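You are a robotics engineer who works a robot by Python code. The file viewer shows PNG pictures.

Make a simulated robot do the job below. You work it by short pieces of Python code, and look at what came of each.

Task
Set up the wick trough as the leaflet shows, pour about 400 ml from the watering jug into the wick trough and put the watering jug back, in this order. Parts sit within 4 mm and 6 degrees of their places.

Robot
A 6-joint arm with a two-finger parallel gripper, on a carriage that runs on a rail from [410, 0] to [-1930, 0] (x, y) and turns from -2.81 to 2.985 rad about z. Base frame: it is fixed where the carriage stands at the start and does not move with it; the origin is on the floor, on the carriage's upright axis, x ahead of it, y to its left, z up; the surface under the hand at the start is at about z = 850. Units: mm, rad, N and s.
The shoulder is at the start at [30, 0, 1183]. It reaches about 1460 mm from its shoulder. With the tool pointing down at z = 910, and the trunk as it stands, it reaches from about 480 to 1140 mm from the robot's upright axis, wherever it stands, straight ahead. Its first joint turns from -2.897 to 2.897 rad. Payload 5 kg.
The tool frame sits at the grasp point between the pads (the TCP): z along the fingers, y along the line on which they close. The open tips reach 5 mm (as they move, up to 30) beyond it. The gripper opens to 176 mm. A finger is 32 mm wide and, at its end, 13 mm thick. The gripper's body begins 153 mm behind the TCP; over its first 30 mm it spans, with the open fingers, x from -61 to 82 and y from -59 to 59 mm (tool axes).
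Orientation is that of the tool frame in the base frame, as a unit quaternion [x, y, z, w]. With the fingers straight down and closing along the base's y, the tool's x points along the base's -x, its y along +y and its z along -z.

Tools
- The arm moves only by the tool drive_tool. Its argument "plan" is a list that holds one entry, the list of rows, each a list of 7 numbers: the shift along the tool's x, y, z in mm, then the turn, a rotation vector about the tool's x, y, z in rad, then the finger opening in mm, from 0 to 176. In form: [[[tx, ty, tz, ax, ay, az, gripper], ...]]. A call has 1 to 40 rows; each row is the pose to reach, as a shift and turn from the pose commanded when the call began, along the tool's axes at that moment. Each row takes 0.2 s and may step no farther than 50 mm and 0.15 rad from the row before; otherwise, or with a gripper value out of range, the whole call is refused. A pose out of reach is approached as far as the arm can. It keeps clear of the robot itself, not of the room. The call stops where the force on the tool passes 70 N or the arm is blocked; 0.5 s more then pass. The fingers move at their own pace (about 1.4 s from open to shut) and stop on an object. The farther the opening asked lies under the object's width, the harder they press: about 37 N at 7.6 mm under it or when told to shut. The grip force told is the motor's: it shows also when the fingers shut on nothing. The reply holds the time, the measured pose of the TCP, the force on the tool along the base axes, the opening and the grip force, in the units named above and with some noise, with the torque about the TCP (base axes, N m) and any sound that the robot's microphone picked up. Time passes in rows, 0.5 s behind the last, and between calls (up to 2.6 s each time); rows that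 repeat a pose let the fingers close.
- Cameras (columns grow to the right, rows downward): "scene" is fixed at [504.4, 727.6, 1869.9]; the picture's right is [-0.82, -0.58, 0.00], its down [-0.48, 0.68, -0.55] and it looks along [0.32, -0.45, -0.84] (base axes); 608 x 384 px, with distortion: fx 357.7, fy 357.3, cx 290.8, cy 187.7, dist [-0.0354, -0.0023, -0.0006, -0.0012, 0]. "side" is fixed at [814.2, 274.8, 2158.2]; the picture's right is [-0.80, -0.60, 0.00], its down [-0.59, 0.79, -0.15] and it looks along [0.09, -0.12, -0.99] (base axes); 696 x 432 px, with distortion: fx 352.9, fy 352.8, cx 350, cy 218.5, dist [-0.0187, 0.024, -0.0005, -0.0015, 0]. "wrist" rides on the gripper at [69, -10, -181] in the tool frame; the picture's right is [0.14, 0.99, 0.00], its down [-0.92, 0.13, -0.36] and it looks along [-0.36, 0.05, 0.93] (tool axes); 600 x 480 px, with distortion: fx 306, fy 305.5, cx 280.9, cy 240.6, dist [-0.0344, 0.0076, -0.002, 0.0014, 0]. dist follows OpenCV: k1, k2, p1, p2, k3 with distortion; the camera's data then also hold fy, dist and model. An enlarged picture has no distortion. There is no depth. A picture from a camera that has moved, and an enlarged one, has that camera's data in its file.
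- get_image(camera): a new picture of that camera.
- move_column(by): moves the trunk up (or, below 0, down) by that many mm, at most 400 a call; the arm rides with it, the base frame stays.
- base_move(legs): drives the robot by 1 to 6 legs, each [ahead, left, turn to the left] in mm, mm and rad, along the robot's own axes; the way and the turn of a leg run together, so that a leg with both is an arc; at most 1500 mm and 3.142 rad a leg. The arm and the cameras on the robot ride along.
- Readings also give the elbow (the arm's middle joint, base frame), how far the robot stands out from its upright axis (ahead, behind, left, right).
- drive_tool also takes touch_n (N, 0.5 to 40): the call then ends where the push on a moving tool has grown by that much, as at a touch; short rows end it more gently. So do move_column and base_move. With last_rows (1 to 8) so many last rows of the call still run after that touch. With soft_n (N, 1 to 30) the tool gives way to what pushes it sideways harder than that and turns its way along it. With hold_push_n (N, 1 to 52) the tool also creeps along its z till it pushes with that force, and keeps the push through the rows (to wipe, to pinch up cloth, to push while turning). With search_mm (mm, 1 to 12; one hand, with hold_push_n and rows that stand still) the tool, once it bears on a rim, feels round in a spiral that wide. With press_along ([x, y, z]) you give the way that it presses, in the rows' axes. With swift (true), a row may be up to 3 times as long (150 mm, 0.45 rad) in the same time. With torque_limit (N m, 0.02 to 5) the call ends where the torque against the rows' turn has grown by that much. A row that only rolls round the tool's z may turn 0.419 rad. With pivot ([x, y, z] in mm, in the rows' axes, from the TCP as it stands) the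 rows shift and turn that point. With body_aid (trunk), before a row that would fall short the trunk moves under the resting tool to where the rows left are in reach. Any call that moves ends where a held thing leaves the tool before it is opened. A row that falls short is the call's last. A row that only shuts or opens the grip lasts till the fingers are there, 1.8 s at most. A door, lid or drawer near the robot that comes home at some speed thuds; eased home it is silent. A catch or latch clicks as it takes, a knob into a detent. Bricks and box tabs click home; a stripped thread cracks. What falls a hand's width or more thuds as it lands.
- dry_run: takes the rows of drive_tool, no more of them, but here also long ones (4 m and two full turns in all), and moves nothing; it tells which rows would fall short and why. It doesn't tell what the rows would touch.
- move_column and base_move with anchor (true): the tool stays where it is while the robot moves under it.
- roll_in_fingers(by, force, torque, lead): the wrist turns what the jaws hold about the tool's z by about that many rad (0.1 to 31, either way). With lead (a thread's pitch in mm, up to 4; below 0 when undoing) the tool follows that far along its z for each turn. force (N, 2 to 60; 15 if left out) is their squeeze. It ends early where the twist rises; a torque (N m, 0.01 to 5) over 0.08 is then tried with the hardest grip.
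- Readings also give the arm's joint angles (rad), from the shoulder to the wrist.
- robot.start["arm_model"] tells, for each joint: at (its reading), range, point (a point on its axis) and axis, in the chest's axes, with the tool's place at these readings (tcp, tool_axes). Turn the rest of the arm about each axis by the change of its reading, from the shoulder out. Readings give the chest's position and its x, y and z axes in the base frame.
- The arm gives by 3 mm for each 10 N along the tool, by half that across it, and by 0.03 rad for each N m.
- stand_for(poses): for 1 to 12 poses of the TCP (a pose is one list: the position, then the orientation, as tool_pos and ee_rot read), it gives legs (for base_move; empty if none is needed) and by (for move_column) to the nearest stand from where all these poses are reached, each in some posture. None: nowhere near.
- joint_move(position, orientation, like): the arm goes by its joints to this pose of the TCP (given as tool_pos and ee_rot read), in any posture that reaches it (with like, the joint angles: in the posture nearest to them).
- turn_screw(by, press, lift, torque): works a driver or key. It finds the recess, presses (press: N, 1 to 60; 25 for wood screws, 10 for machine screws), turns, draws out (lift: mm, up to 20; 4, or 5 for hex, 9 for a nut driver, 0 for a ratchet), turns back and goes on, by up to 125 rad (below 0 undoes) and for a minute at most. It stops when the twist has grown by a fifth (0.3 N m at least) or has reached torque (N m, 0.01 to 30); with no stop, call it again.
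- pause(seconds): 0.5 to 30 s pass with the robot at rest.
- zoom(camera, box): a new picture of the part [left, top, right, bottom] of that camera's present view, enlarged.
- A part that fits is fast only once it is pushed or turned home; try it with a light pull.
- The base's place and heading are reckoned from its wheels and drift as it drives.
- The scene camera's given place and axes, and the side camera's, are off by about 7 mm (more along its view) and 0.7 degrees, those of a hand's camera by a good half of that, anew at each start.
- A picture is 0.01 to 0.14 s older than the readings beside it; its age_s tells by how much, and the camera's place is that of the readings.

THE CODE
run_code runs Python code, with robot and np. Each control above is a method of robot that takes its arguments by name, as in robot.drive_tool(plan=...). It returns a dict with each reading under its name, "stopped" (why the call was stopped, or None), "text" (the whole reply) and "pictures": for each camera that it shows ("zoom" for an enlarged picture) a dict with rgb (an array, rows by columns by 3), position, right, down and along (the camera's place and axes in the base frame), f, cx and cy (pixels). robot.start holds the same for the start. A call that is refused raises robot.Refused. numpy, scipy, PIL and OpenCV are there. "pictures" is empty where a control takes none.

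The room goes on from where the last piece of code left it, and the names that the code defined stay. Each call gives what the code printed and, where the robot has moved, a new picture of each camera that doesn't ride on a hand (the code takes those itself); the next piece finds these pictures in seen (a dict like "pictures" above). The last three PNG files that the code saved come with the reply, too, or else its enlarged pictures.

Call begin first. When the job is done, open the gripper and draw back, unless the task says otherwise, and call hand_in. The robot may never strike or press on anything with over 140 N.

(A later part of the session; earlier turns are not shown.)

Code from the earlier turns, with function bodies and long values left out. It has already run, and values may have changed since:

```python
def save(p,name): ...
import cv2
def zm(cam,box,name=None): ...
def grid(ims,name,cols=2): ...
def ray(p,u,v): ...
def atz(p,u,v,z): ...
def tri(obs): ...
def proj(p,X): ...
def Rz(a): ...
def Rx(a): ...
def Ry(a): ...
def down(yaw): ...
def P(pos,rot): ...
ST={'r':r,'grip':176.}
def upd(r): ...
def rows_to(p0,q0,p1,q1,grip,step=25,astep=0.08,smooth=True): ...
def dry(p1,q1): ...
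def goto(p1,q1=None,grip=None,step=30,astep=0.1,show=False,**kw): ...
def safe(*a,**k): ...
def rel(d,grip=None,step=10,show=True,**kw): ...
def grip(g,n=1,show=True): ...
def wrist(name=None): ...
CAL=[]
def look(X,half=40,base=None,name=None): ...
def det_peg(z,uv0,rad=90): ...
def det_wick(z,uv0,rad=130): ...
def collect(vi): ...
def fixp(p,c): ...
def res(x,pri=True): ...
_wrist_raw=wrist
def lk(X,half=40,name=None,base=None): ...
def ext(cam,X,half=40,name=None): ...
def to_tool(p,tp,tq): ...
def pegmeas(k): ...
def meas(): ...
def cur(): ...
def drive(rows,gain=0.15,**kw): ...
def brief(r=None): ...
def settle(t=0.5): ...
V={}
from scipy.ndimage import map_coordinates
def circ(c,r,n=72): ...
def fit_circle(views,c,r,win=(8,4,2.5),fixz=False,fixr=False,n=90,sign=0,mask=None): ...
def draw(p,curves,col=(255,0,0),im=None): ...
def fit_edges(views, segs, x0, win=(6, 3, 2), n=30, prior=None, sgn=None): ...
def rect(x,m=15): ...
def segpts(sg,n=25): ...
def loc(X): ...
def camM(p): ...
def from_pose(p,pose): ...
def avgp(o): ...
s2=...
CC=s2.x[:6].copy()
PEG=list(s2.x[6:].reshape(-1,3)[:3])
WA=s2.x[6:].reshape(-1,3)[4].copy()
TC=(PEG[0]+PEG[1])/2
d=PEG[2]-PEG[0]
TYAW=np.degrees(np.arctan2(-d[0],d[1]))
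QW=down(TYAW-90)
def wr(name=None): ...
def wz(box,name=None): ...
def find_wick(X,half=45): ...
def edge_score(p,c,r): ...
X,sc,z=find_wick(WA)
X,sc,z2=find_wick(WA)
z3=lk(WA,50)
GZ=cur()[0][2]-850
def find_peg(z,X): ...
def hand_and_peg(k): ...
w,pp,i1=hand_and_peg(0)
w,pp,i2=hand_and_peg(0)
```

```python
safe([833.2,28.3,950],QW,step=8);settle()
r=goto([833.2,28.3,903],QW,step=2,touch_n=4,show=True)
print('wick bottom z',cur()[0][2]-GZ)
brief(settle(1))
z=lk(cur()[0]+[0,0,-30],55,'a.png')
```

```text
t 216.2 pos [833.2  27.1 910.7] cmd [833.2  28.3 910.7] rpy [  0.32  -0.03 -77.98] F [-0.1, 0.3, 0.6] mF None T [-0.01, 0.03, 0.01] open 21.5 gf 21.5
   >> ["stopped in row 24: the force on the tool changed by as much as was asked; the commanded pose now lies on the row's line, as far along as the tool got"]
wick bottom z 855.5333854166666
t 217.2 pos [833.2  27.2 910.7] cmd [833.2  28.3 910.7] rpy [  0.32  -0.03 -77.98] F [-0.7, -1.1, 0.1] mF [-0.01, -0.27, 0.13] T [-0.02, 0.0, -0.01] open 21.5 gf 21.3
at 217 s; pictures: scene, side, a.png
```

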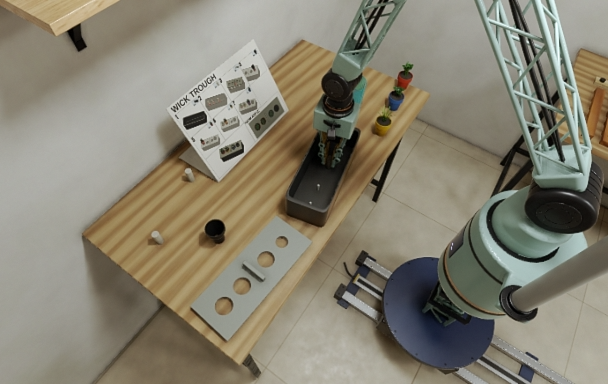

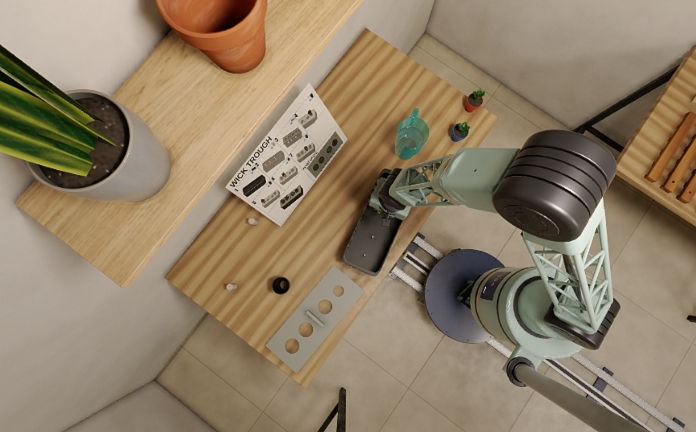

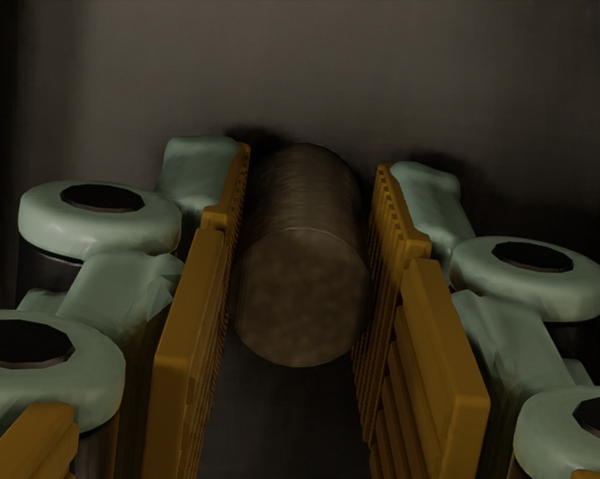

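```python
r=rel([0,0,-5],step=0.7,touch_n=10)
print('wick bottom z',cur()[0][2]-GZ)
grip(36,2)
p,q=cur()
safe([p[0],p[1],975],QW,step=10);settle()
X,sc,z=find_wick([PEG[0][0],PEG[0][1],909]);print(X,sc)
safe([p[0],p[1]+30,1030],QW,step=20)
grid([draw(z,[circ(X,11,36)]),wr()],'a.png')
```

```text
t 219.4 pos [833.2  27.1 910.7] cmd [833.2  28.3 910.7] rpy [  0.16  -0.02 -77.98] F [-0.1, 0.0, -0.6] mF None T [0.01, 0.02, -0.02] open 21.5 gf 20.8
   >> ["stopped in row 9: the force on the tool changed by as much as was asked; the commanded pose now lies on the row's line, as far along as the tool got"]
wick bottom z 855.5333854166666
t 220.4 pos [833.2  27.1 910.7] cmd [833.2  28.3 910.7] rpy [  0.16  -0.02 -77.98] F [0.4, 0.6, -0.2] mF [-0.28, 0.15, 0.59] T [0.01, 0.03, -0.01] open 35.5 gf 0.1
[833.719  27.752 909.   ] 86.96004486083984
at 225 s; pictures: scene, side, a.png
```

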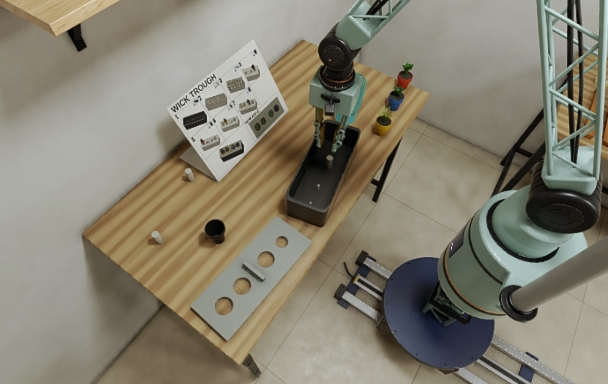

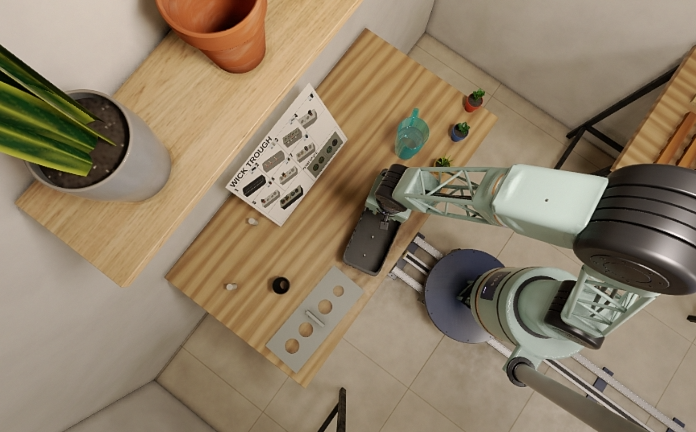

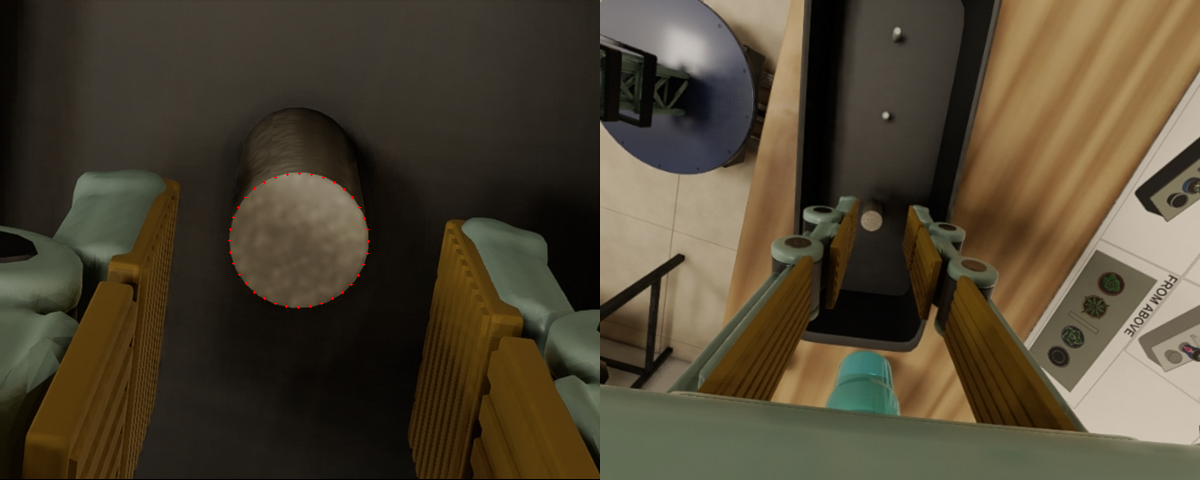

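```python
print('wall',atz(V['lid3'],1141-600,130,0),atz(V['lid3'],1192-600,28,0))
QB=Rx(-20)*down(-90); print(QB.apply([0,0,-1]),QB.apply([1,0,0]))
safe([980,330,1030],down(-90),grip=50)
safe([1100,440,990],QB);settle()
b=wr()
WB=np.array([1191.5,346,904.]);X,sc,z=find_wick(WB);print(X,sc)
a=ext('scene',[1150,400,1100],90)
grid([b,draw(z,[circ(X,11,36)]),a],'a.png',3);print(ST['r']['elbow'])
```

```text
wall [ 723.911 1429.055    0.   ] [ 395.044 1487.9      0.   ]
[0.    0.342 0.94 ] [-0.     0.94  -0.342]
[1187.978  340.704  904.   ] 7.107179164886475
[728.4, 315.2, 1467.9]
at 230 s; pictures: scene, side, a.png
```

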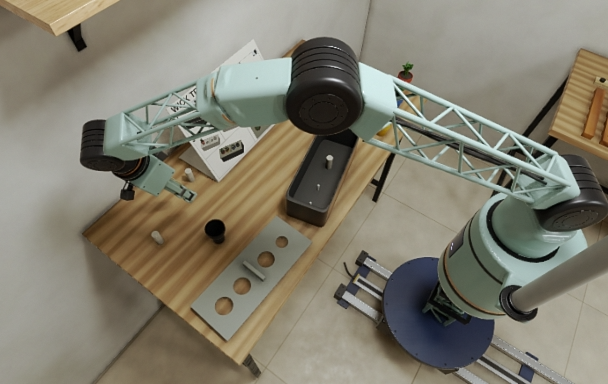

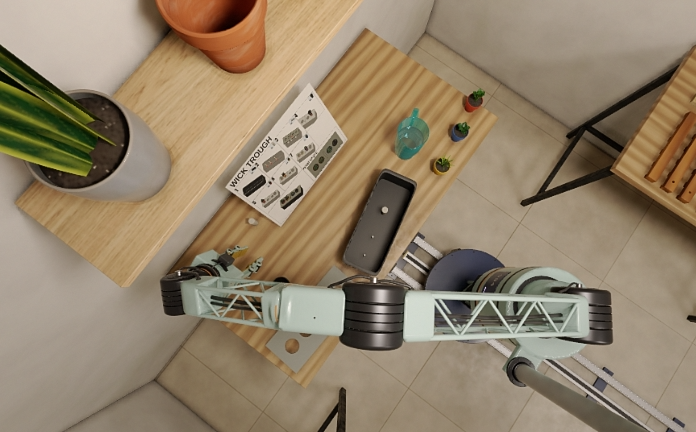

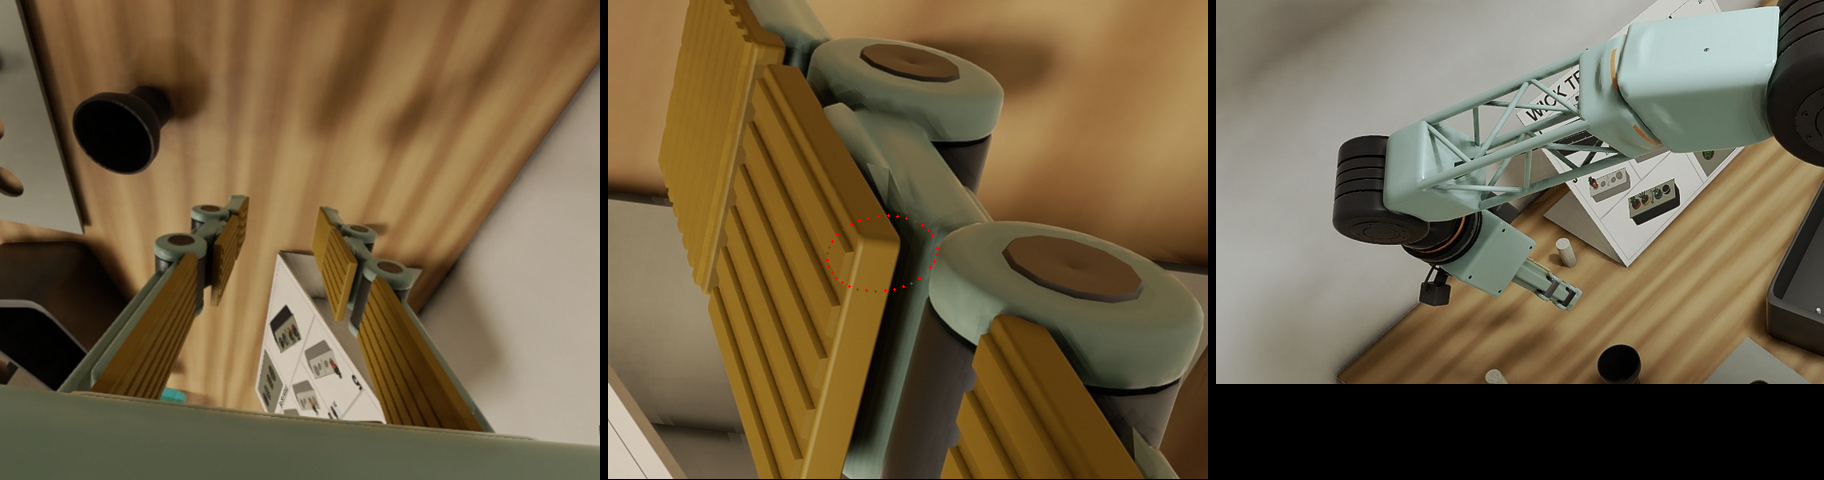

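```python
print(dry([1191.5,346,905],QB),dry([1191.5,380,975],QB))
safe([1191.5,385,975],QB,step=15);settle()
X,sc,z=find_wick(WB);print(X,sc)
safe([X[0],X[1]+16,950],QB,step=10);settle()
X,sc,z2=find_wick(X);print(X,sc)
a=ext('scene',[1190,380,1000],50)
grid([draw(z,[circ(X,11,36)]),draw(z2,[circ(X,11,36)]),a],'a.png',3);brief()
```

```text
every row is in reach every row is in reach
[1193.673  343.514  904.   ] 70.89168548583984
[1194.026  343.628  904.   ] 52.58189392089844
t 235.1 pos [1192.5  360.6  950.1] cmd [1193.5  359.7  950. ] rpy [  0.07 -20.11 -89.93] F [-0.6, -0.1, 0.5] mF [0.08, 0.22, 0.11] T [0.01, -0.04, 0.0] open 49.4 gf 0.1
at 235 s; pictures: scene, side, a.png
```

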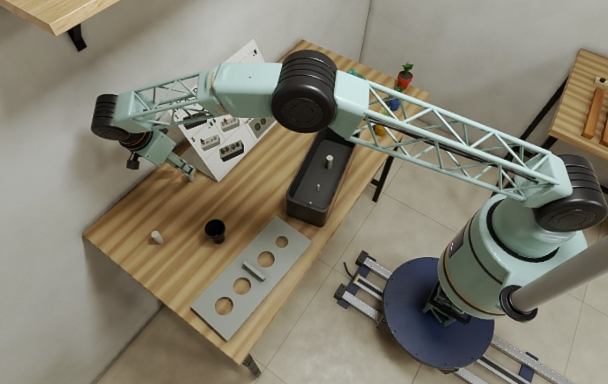

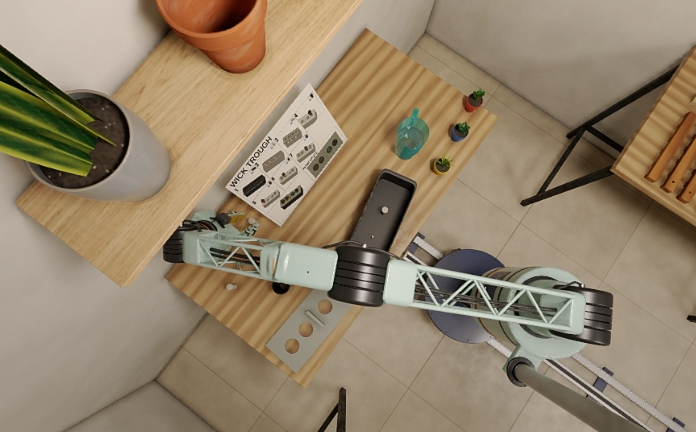

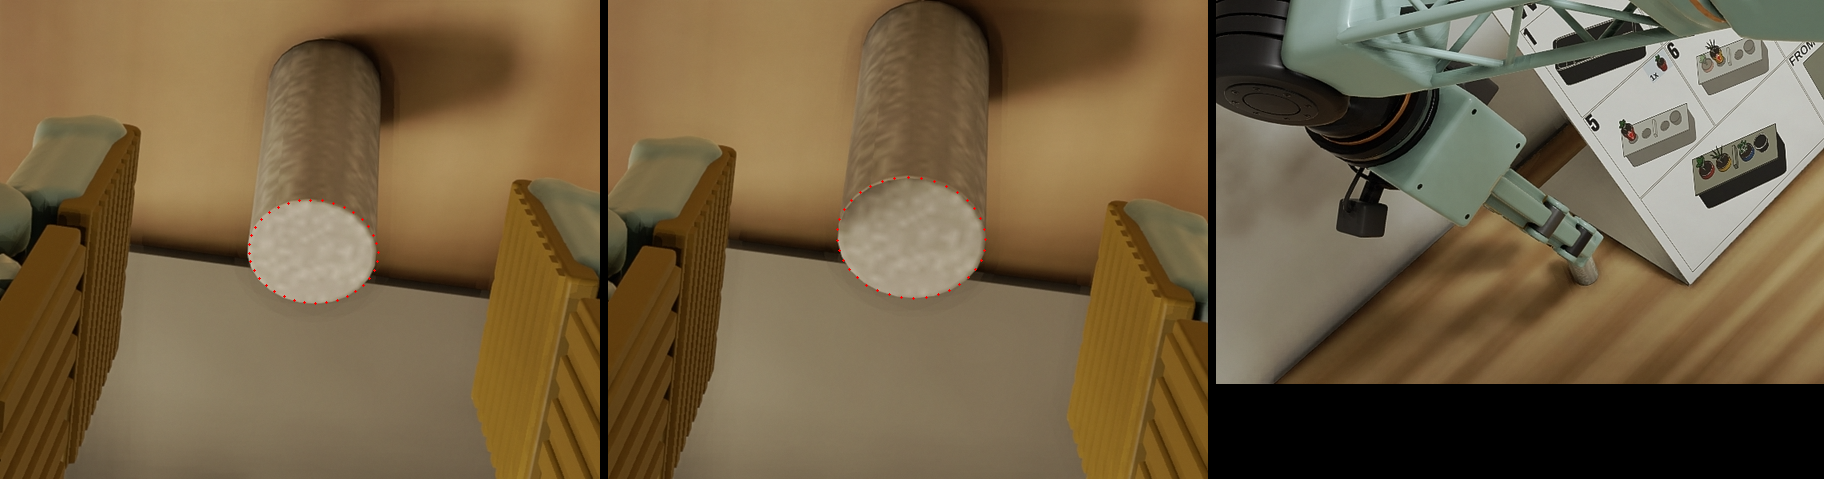

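```python
WB=np.array([1193.9,343.6,904])
safe([WB[0],WB[1]+4.7,903],QB,step=10,touch_n=5);settle()
X,sc,z=find_wick(WB);print(X,sc)
assert np.linalg.norm(X-WB)<2.5
grip(15,3)
X2,sc,z2=find_wick(X,55);print(X2,sc)
tp,tq=cur();HB=tq.inv().apply(X2-[0,0,54]-tp);HA=tq.inv().apply([0,0,1]);print(HB,HA)
grid([draw(z,[circ(X,11,36)]),draw(z2,[circ(X2,11,36),circ(X2-[0,0,54],11,36)])],'a.png',2)
```

```text
[1193.953  343.728  904.   ] 62.52366638183594
t 239.6 pos [1193.7  348.5  902.2] cmd [1193.9  348.3  902.9] rpy [  0.07 -20.11 -89.93] F [0.0, 0.2, -0.5] mF [-0.03, -0.28, -0.17] T [-0.01, 0.0, 0.03] open 22.1 gf 28.7
[1193.78   343.568  904.   ] 30.454872131347656
[13.639 -0.11  51.374] [-0.342  0.    -0.94 ]
at 240 s; pictures: scene, side, a.png
```

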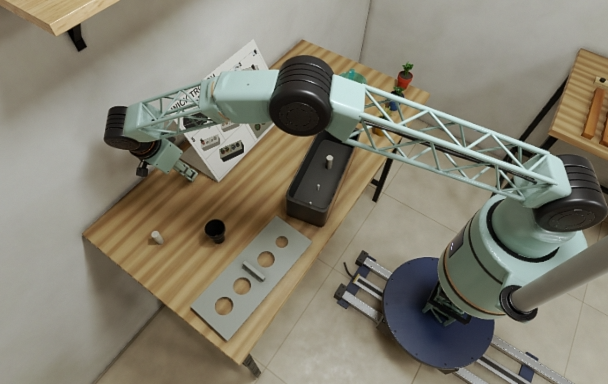

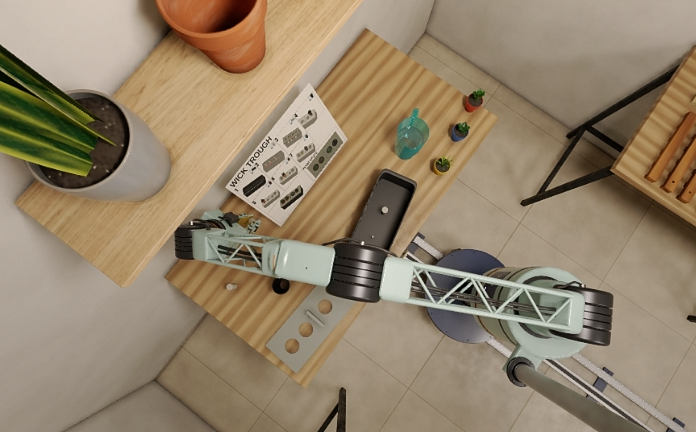

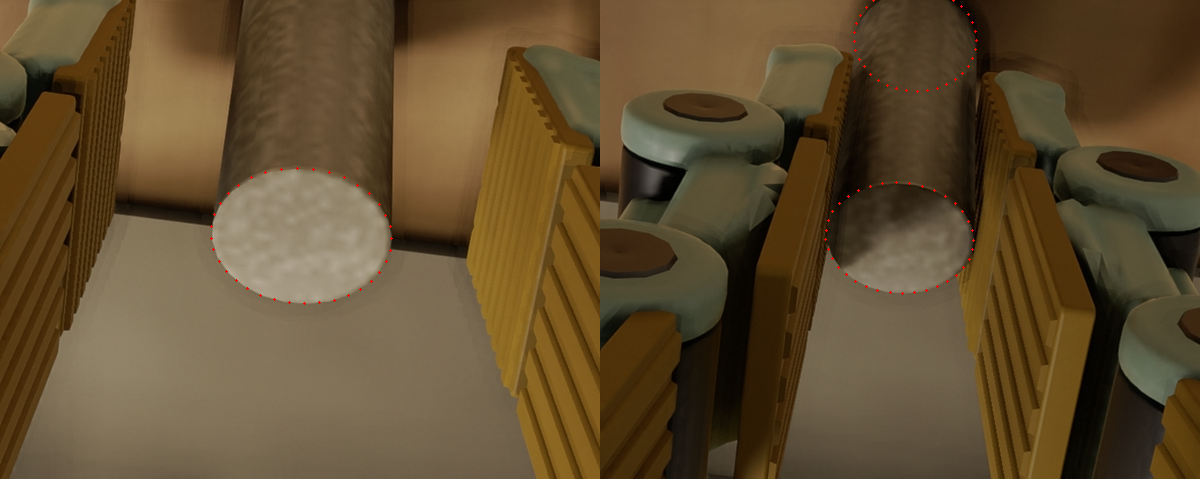

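```python
safe([WB[0],WB[1]+30,950],QB,step=12)
safe([1120,410,990],QB,step=20)
QB2=Rz(TYAW)*QB
safe([980,330,1035],QB,step=25)
def tcp_for(bottom,q,HB): return np.array(bottom,float)-q.apply(HB)
safe(tcp_for([PEG[1][0],PEG[1][1],985],QB2,HB),QB2,step=25)
safe(tcp_for([PEG[1][0],PEG[1][1],925],QB2,HB),QB2,step=12);settle(1)
def hp(k,HB,half=55):
    tp,tq=cur()
    bot=tp+tq.apply(HB);top=bot+[0,0,54]
    z=lk(bot+[0,0,5],half)
    x,e=fit_circle([z],top,11,fixz=True,win=(10,5,3))
    pp=find_peg(z,PEG[k])
    print('wick top - expected',(x[:3]-top).round(2),'r',x[3].round(3),round(e,2),'peg seen',pp.round(2),'stored',PEG[k].round(2),'peg-wick',(pp-x[:3])[:2].round(2))
    im=draw(z,[circ(x[:3],11,36),circ(x[:3]-[0,0,54],11,36),circ(pp,2.5,12)])
    return x[:3],pp,im,z
w,pp,i1,z=hp(1,HB)
tp,tq=cur();bot=tp+tq.apply(HB)
zb=lk(bot-[0,0,10],40)
grid([i1,draw(zb,[circ(w-[0,0,54],11,36),circ(pp,2.5,12)])],'a.png');brief()
```

```text
wick top - expected [0.02 0.   0.  ] r 10.959 0.08 peg seen [811.87 130.07 885.64] stored [812.19 129.12 885.64] peg-wick [-0.41  0.96]
t 251.2 pos [811.8 133.6 978.2] cmd [811.4 133.8 977.9] rpy [ -0.19 -19.96 -77.69] F [0.8, 0.9, 0.2] mF [0.22, 0.15, 0.23] T [-0.03, -0.03, -0.02] open 22.1 gf 28.6
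at 251 s; pictures: scene, side, a.png
```

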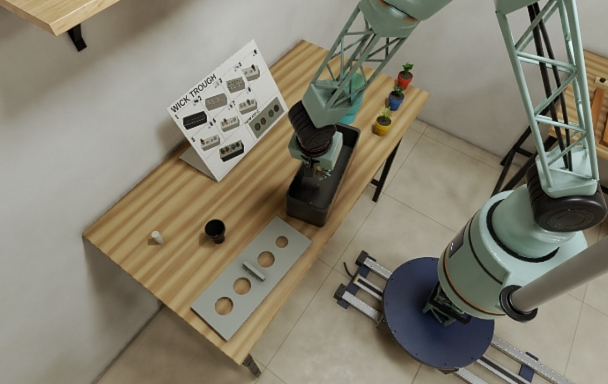

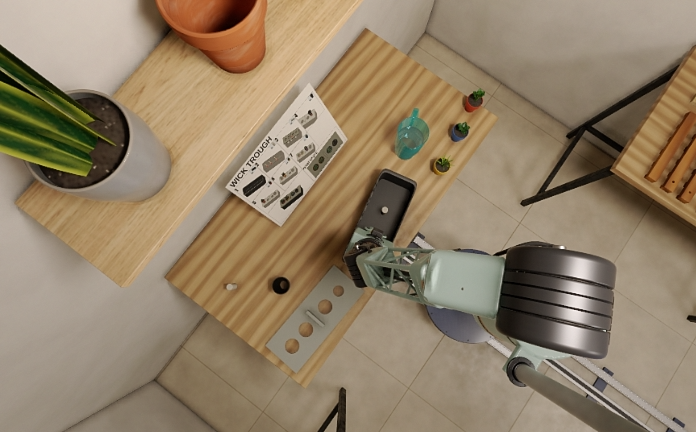

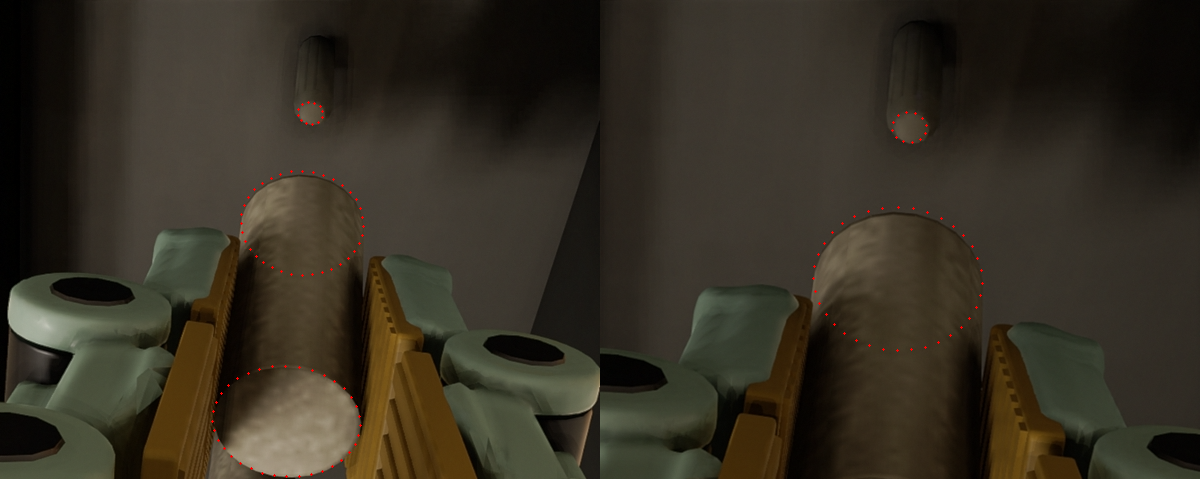

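```python
tx,ty=811.9,130.0
safe(tcp_for([tx,ty,893],QB2,HB),QB2,step=8);settle()
r=goto(tcp_for([tx,ty,849],QB2,HB),QB2,step=2,touch_n=4,show=True)
tp,tq=cur();print('wick bottom',tp+tq.apply(HB))
brief(settle(1))
w,pp,i1,z=hp(1,HB);grid([i1],'a.png',1)
```

```text
t 258.3 pos [809.7 135.2 909.6] cmd [811.  134.6 909.6] rpy [ -0.19 -19.96 -77.69] F [0.2, -1.3, 0.6] mF None T [-0.06, 0.0, 0.02] open 22.1 gf 28.7
   >> ["stopped in row 22: the force on the tool changed by as much as was asked; the commanded pose now lies on the row's line, as far along as the tool got"]
wick bottom [811.892 129.967 856.688]
t 259.3 pos [809.7 135.2 909.6] cmd [811.  134.6 909.6] rpy [ -0.19 -19.96 -77.69] F [-0.4, 0.3, 0.5] mF [-0.08, -0.68, 0.17] T [0.01, -0.01, -0.01] open 22.1 gf 28.6
wick top - expected [ 0.07 -0.01  0.  ] r 10.945 0.04 peg seen [814.81 127.05 885.64] stored [812.19 129.12 885.64] peg-wick [ 2.85 -2.91]
at 259 s; pictures: scene, side, a.png
```

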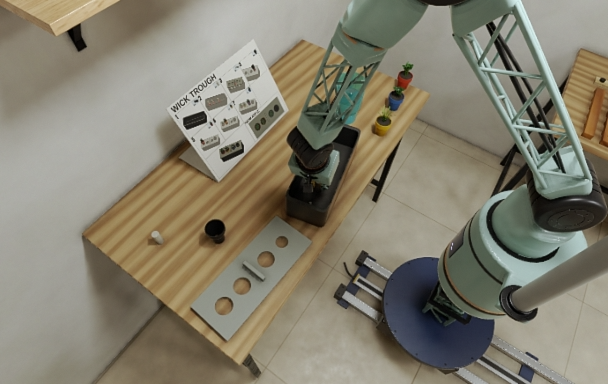

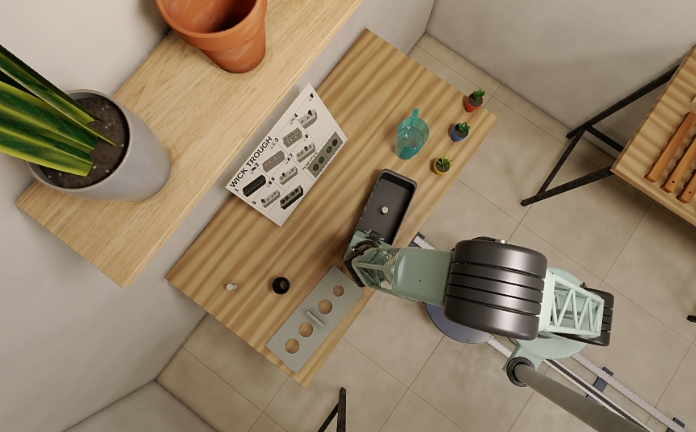

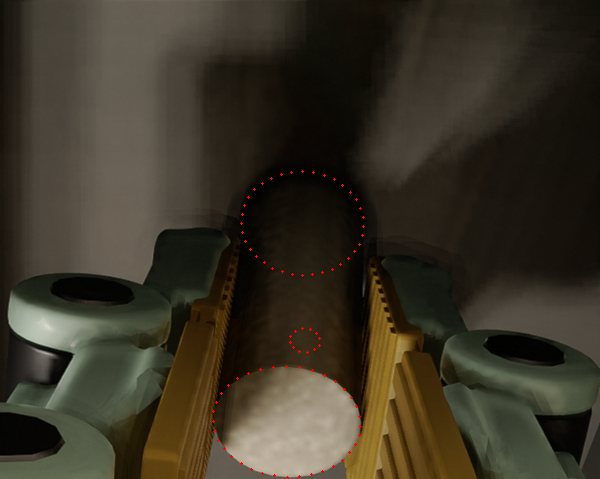

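```python
r=rel([0,0,-5],step=0.7,touch_n=9)
grip(36,2)
p,q=cur()
safe(p+[0,8,70],QB2,step=10);settle()
X,sc,z=find_wick([PEG[1][0],PEG[1][1],909]);print(X,sc)
safe([815,160,1035],QW,step=20)
safe([1000,450,1020],down(-60),grip=50)
QC=down(-50)
WC=np.array([1108.5,570.5,904.])
safe([WC[0],WC[1],975],QC,step=25);settle()
X,sc,z1=find_wick(WC);print(X,sc)
safe([X[0],X[1],950],QC,step=10);settle()
X,sc,z2=find_wick(X);print(X,sc)
grid([draw(z,[circ([PEG[1][0],PEG[1][1],909],11,36)]),draw(z1,[circ(X,11,36)]),draw(z2,[circ(X,11,36)])],'a.png',3)
```

```text
t 261.2 pos [809.6 135.2 909.6] cmd [811.  134.6 909.6] rpy [ -0.19 -19.96 -77.69] F [-0.2, -1.0, -0.6] mF None T [-0.02, -0.03, 0.0] open 22.1 gf 28.8
   >> ["stopped in row 7: the force on the tool changed by as much as was asked; the commanded pose now lies on the row's line, as far along as the tool got"]
t 262.0 pos [809.6 135.2 909.6] cmd [811.  134.6 909.6] rpy [ -0.1  -19.89 -77.7 ] F [0.5, -0.1, -0.7] mF [-0.11, 0.01, 0.0] T [-0.01, 0.0, 0.02] open 35.9 gf 0.0
[812.323 128.695 909.   ] 94.25102233886719
[1109.506  571.08   904.   ] 17.834014892578125
[1110.156  571.523  904.   ] 35.87276840209961
at 274 s; pictures: scene, side, a.png
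```

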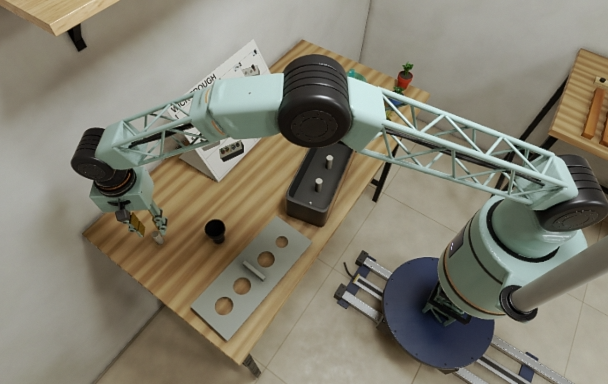

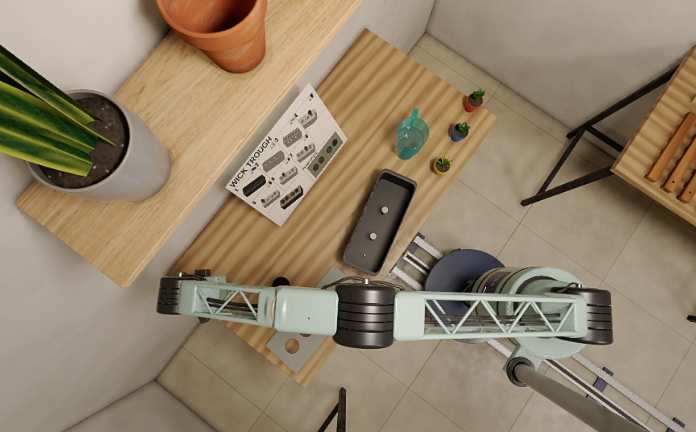

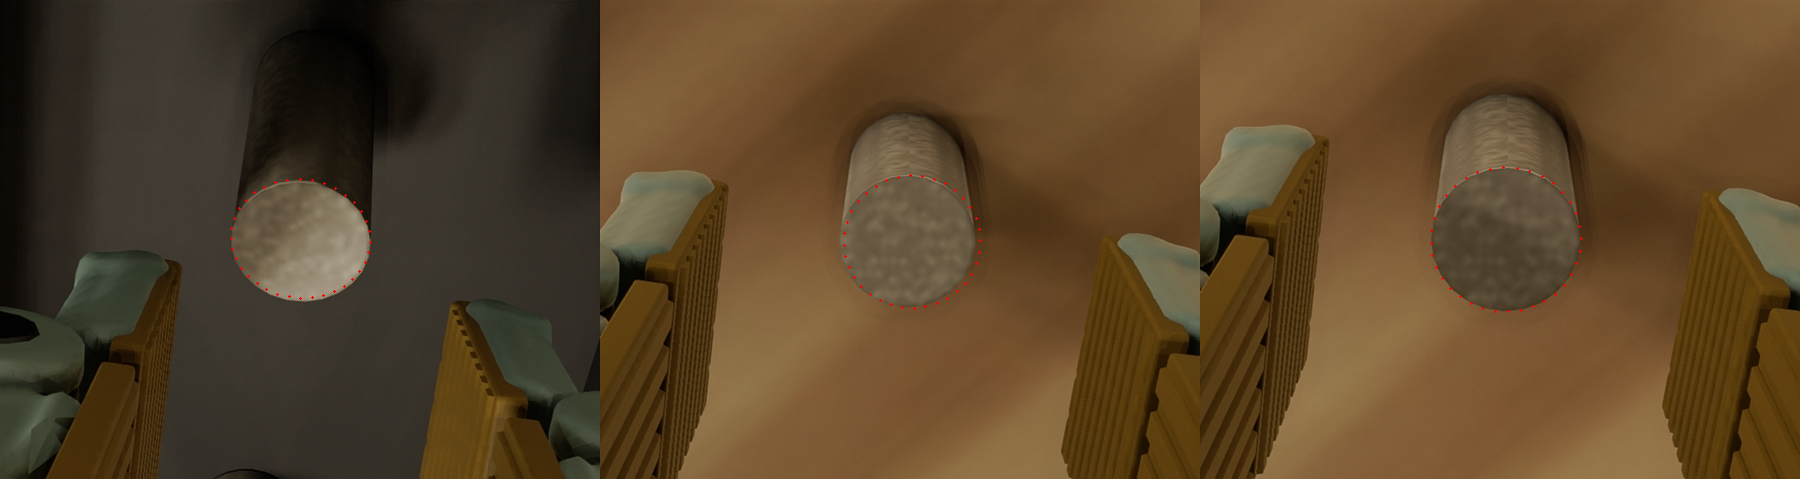

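```python
WC=X.copy()
safe([WC[0],WC[1],905],QC,step=10,touch_n=5);settle()
X,sc,z=find_wick(WC);print(X,sc)
assert np.linalg.norm(X-WC)<2.5
grip(15,3)
X2,sc,z2=find_wick(X,55);print(X2,sc)
assert 20<ST['r']['opening']<24
tp,tq=cur();HB=tq.inv().apply(X2-[0,0,54]-tp);print(HB)
safe([WC[0]-20,WC[1]-10,1010],QC,step=18)
safe([900,330,1035],QW,step=25)
safe(tcp_for([PEG[2][0],PEG[2][1],980],QW,HB),QW,step=25)
safe(tcp_for([PEG[2][0]+1.7,PEG[2][1]-8,925],QW,HB),QW,step=12);settle(1)
w,pp,i1,z=hp(2,HB,45)
grid([draw(z2,[circ(X2,11,36)]),i1],'a.png');brief()
```

```text
[1109.407  571.268  904.   ] 32.142581939697266
t 278.3 pos [1109.5  571.1  905.5] cmd [1110.1  571.5  905. ] rpy [ -0.26   0.01 -50.16] F [-1.4, 0.0, -0.2] mF [-0.04, 0.08, -0.09] T [0.0, 0.0, 0.0] open 22.1 gf 29.4
[1110.037  571.608  904.   ] 34.94453430175781
[ 0.128  0.084 55.03 ]
wick top - expected [ 0.01 -0.03  0.  ] r 10.964 0.09 peg seen [796.27 200.41 885.56] stored [796.95 200.11 885.56] peg-wick [-2.68  8.4 ]
t 288.6 pos [800.5 191.5 979.7] cmd [798.9 191.9 979.9] rpy [  0.     0.   -77.91] F [-0.8, 0.9, -0.9] mF [0.08, 0.04, -0.35] T [-0.01, 0.01, 0.02] open 22.1 gf 28.7
at 289 s; pictures: scene, side, a.png
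```

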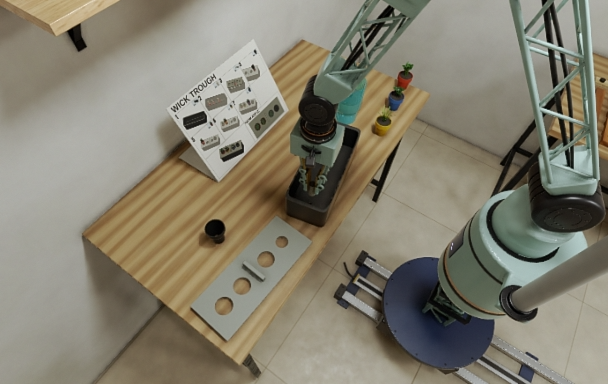

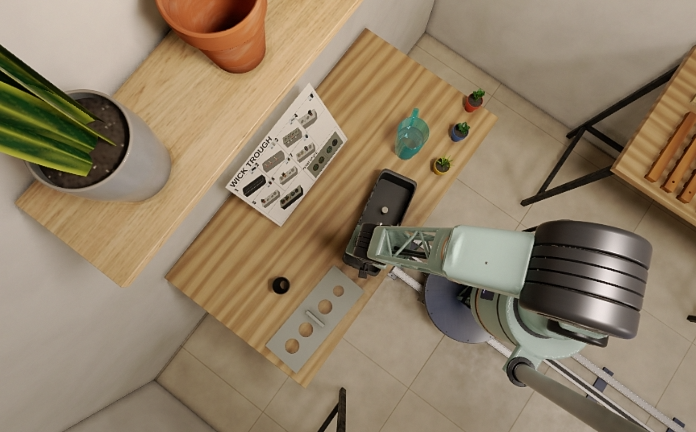

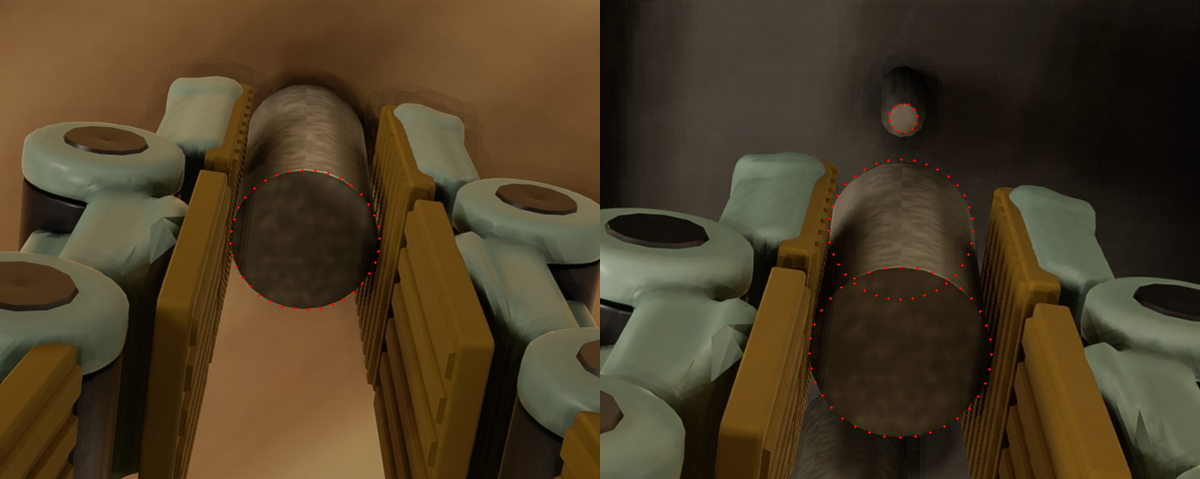

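```python
tx,ty=796.4,200.6
safe(tcp_for([tx,ty,893],QW,HB),QW,step=8);settle()
r=goto(tcp_for([tx,ty,849],QW,HB),QW,step=2,touch_n=4,show=True)
tp,tq=cur();bot=tp+tq.apply(HB);print('wick bottom',bot)
w,pp,i1,z=hp(2,HB)
assert bot[2]<858.5
r=rel([0,0,-5],step=0.7,touch_n=9)
grip(36,2)
p,q=cur()
safe(p+[0,0,65],QW,step=10);settle()
X,sc,z=find_wick([PEG[2][0],PEG[2][1],909]);print(X,sc)
safe([820,170,1040],QW,step=20)
safe([900,100,1060],down(TYAW),grip=176);settle(1)
V['tr2']=wr();V['tr2z']=lk([812,129,900],110)
grid([i1,draw(z,[circ(X,11,36)]),V['tr2'],V['tr2z']],'a.png')
```

```text
t 295.8 pos [796.6 200.3 910.5] cmd [796.4 200.5 910.5] rpy [  0.36   0.29 -78.07] F [0.3, 0.0, 0.1] mF None T [0.03, -0.03, 0.0] open 22.1 gf 28.8
   >> ["stopped in row 22: the force on the tool changed by as much as was asked; the commanded pose now lies on the row's line, as far along as the tool got"]
wick bottom [796.418 200.641 855.457]
wick top - expected [-0.05 -0.03  0.  ] r 10.973 0.08 peg seen [794.42 198.58 885.56] stored [796.95 200.11 885.56] peg-wick [-1.94 -2.03]
t 297.7 pos [796.6 200.3 910.5] cmd [796.4 200.5 910.5] rpy [  0.27   0.22 -78.07] F [1.0, -0.4, -0.1] mF None T [-0.01, -0.02, -0.03] open 22.1 gf 28.8
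   >> ["stopped in row 7: the force on the tool changed by as much as was asked; the commanded pose now lies on the row's line, as far along as the tool got"]
t 298.7 pos [796.6 200.3 910.5] cmd [796.4 200.5 910.5] rpy [  0.27   0.22 -78.07] F [-0.1, 0.1, 0.6] mF [-0.14, 0.07, 0.19] T [0.03, -0.01, 0.0] open 35.5 gf 0.0
[796.804 200.427 909.   ] 78.35868835449219
at 308 s; pictures: scene, side, a.png
```

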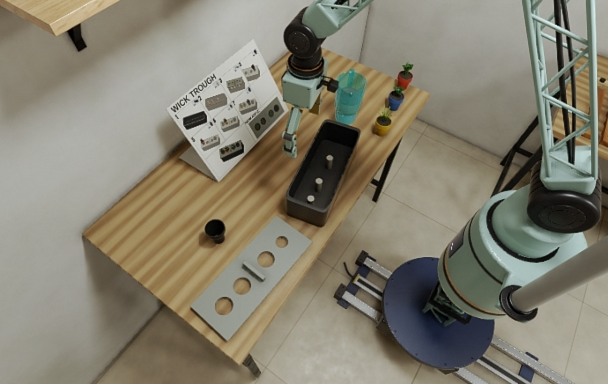

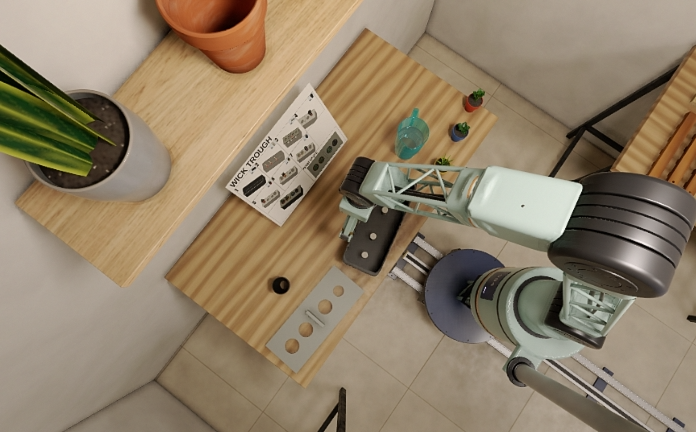

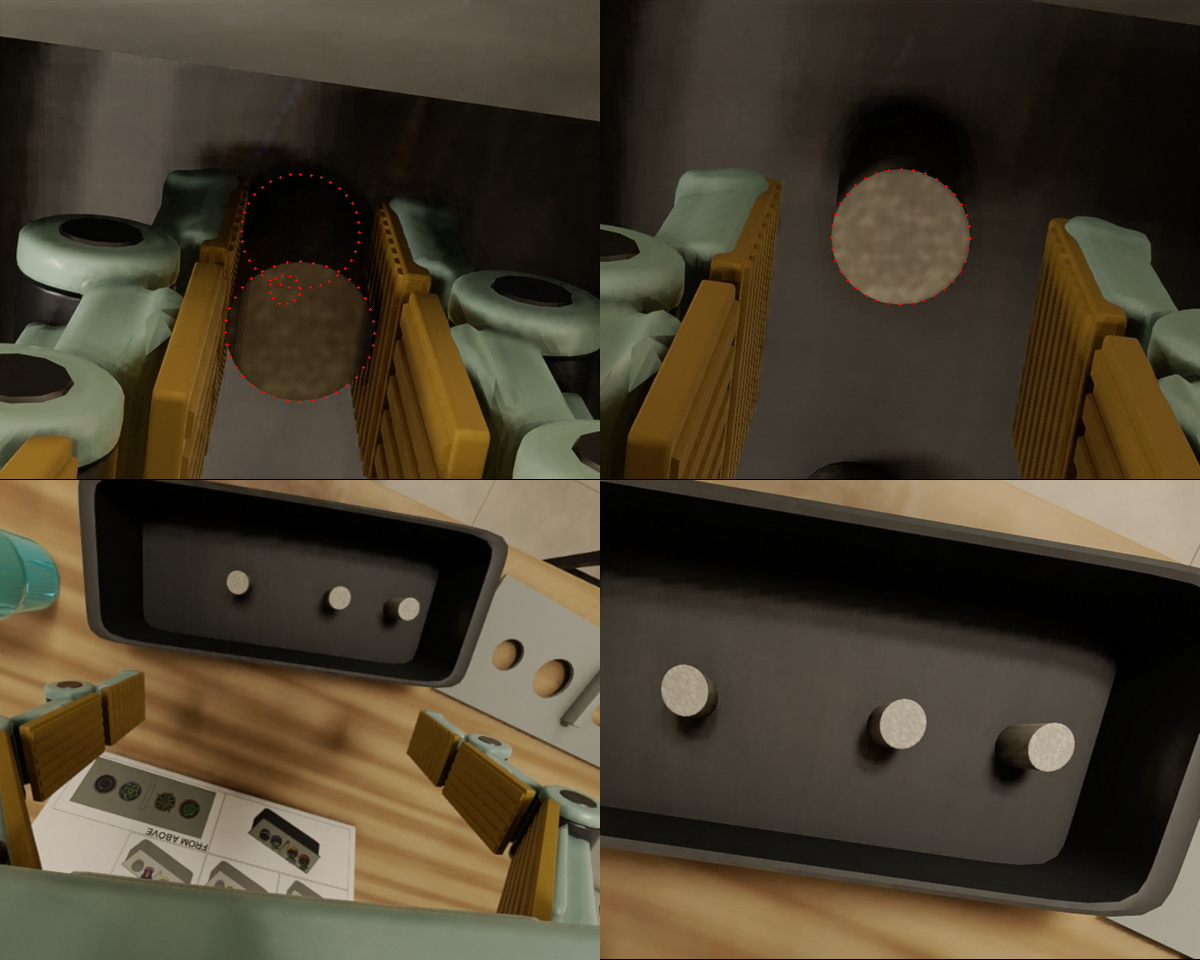

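```python
LY=-3.8
safe([860,482,1040],down(LY));settle(1)
V['L1']=wr();V['L1z']=lk([805,482,870],75)
safe([805,400,1010],down(LY+70),grip=120);settle(1)
V['L2']=wr();V['L2z']=lk([805,482,870],75)
safe([805,560,1010],down(LY-80),grip=120);settle(1)
V['L3']=wr();V['L3z']=lk([805,482,870],75)
grid([V[k] for k in ('L1','L2','L3','L1z','L2z','L3z')],'a.png',3)
a=ext('scene',[800,640,860],22);b=ext('scene',[800,300,860],22);grid([a,b],'b.png')
```

```text
at 324 s; pictures: scene, side, a.png, b.png
```

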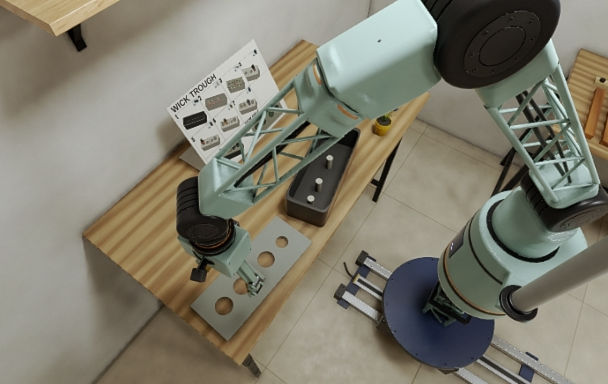

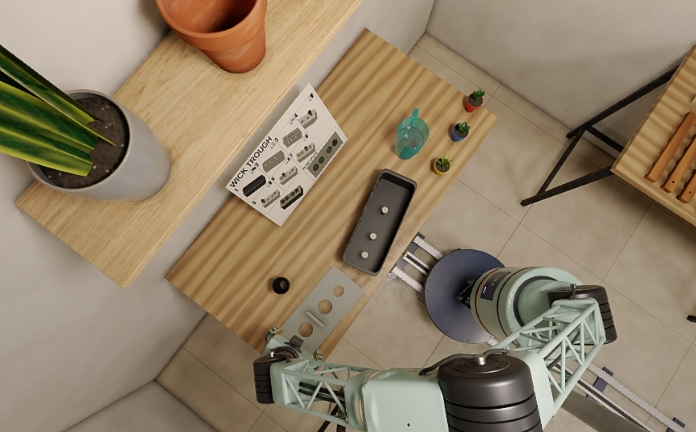

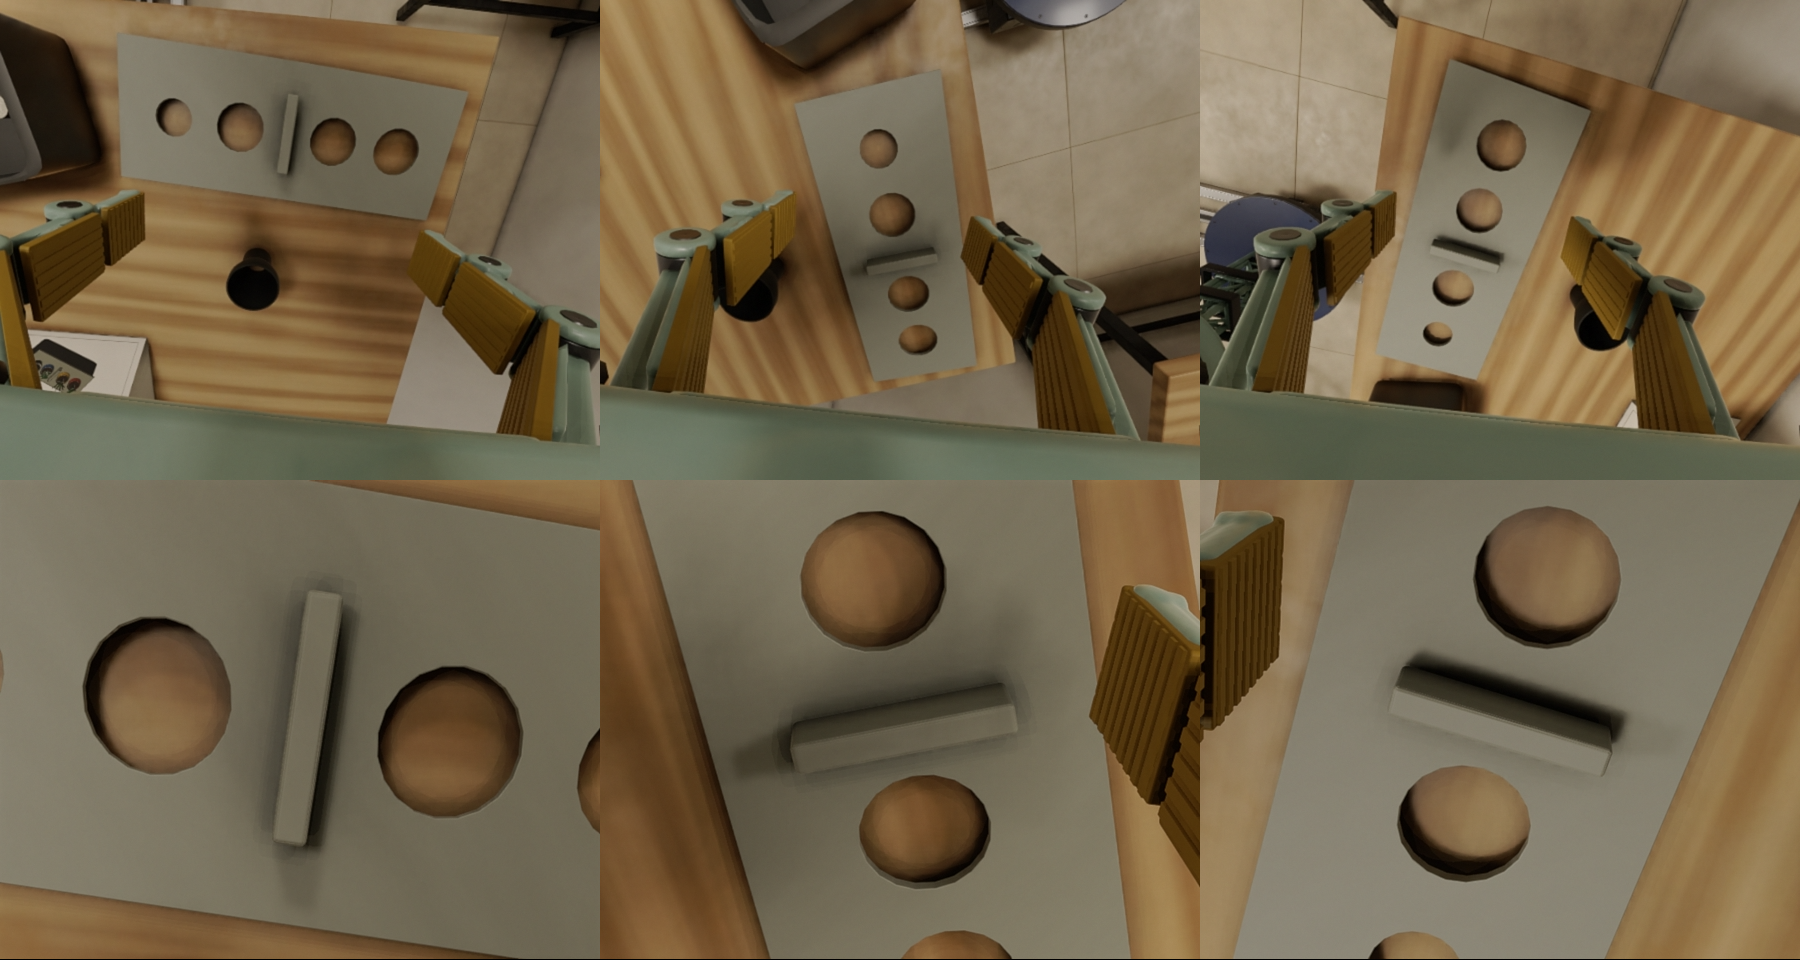

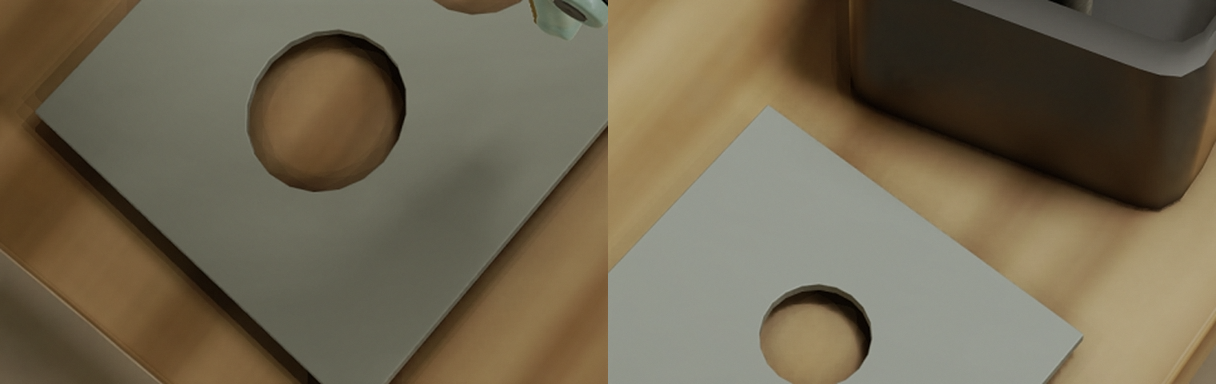

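```python
Ls=[V[k] for k in ('L1','L2','L3','L1z','L2z','L3z')]
for z0 in (862,866,870):
    xl,e=fit_edges(Ls,rect,[804.8,482,z0,LY,72,183],win=(5,3,2));print(xl,e)
for c in ([801.5,430.8,867],[808.2,533.4,867]):
    print(fit_circle(Ls[3:],c,25,win=(6,3,2),sign=0))
hc=[]
for a,b,c in [((308,591),(1012,702),(1392,708)),((342,594),(1018,729),None),((307,846),(794,773),(1610,748)),((275,841),(791,746),(1605,775))]:
    pass
print(tri([(V['L1z'],325,592-480),(V['L2z'],1015-600,716-480),(V['L3z'],1393-1200,697-480)]))
print(tri([(V['L1z'],291,844-480),(V['L2z'],793-600,758-480),(V['L3z'],1608-1200,762-480)]))
print(atz(V['L1z'],293,716-480,884),atz(V['L1z'],325,720-480,884))
CALf=[fixp(p,CC) for p in CAL]
def rect2(x): return rect(x,25)
xt,e=fit_edges([V['tr2'],CALf[0],CALf[1],CALf[4],CALf[6],CALf[3],CALf[2],CALf[5]],rect2,[TC[0],TC[1],945,TYAW,72,183],win=(3,2,1.5));print(xt,e,TC,TYAW)
grid([draw(p,segpts(rect(xl))) for p in Ls],'a.png',3)
```

```text
[804.828 483.154 862.284  -3.909  73.256 185.828] 0.29714118029794845
[804.827 483.153 862.272  -3.911  73.263 185.832] 0.30424438106225893
[804.828 483.152 862.26   -3.912  73.256 185.841] 0.302585067808847
(array([801.394, 431.449, 863.744,  25.761]), 0.10271225460646005)
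(array([808.497, 535.414, 863.821,  25.739]), 0.17260045871368854)
(array([765.353, 486.304, 882.934]), [0.42, 0.38, 0.76])
(array([844.907, 481.238, 883.445]), [0.63, 0.44, 0.38])
[802.946 479.227 884.   ] [803.385 489.938 884.   ]
[823.204  77.86  946.557  12.154  70.575 183.901] 0.48609815097246 [823.057  78.558 885.609] 12.125465995061443
at 324 s; pictures: a.png
```

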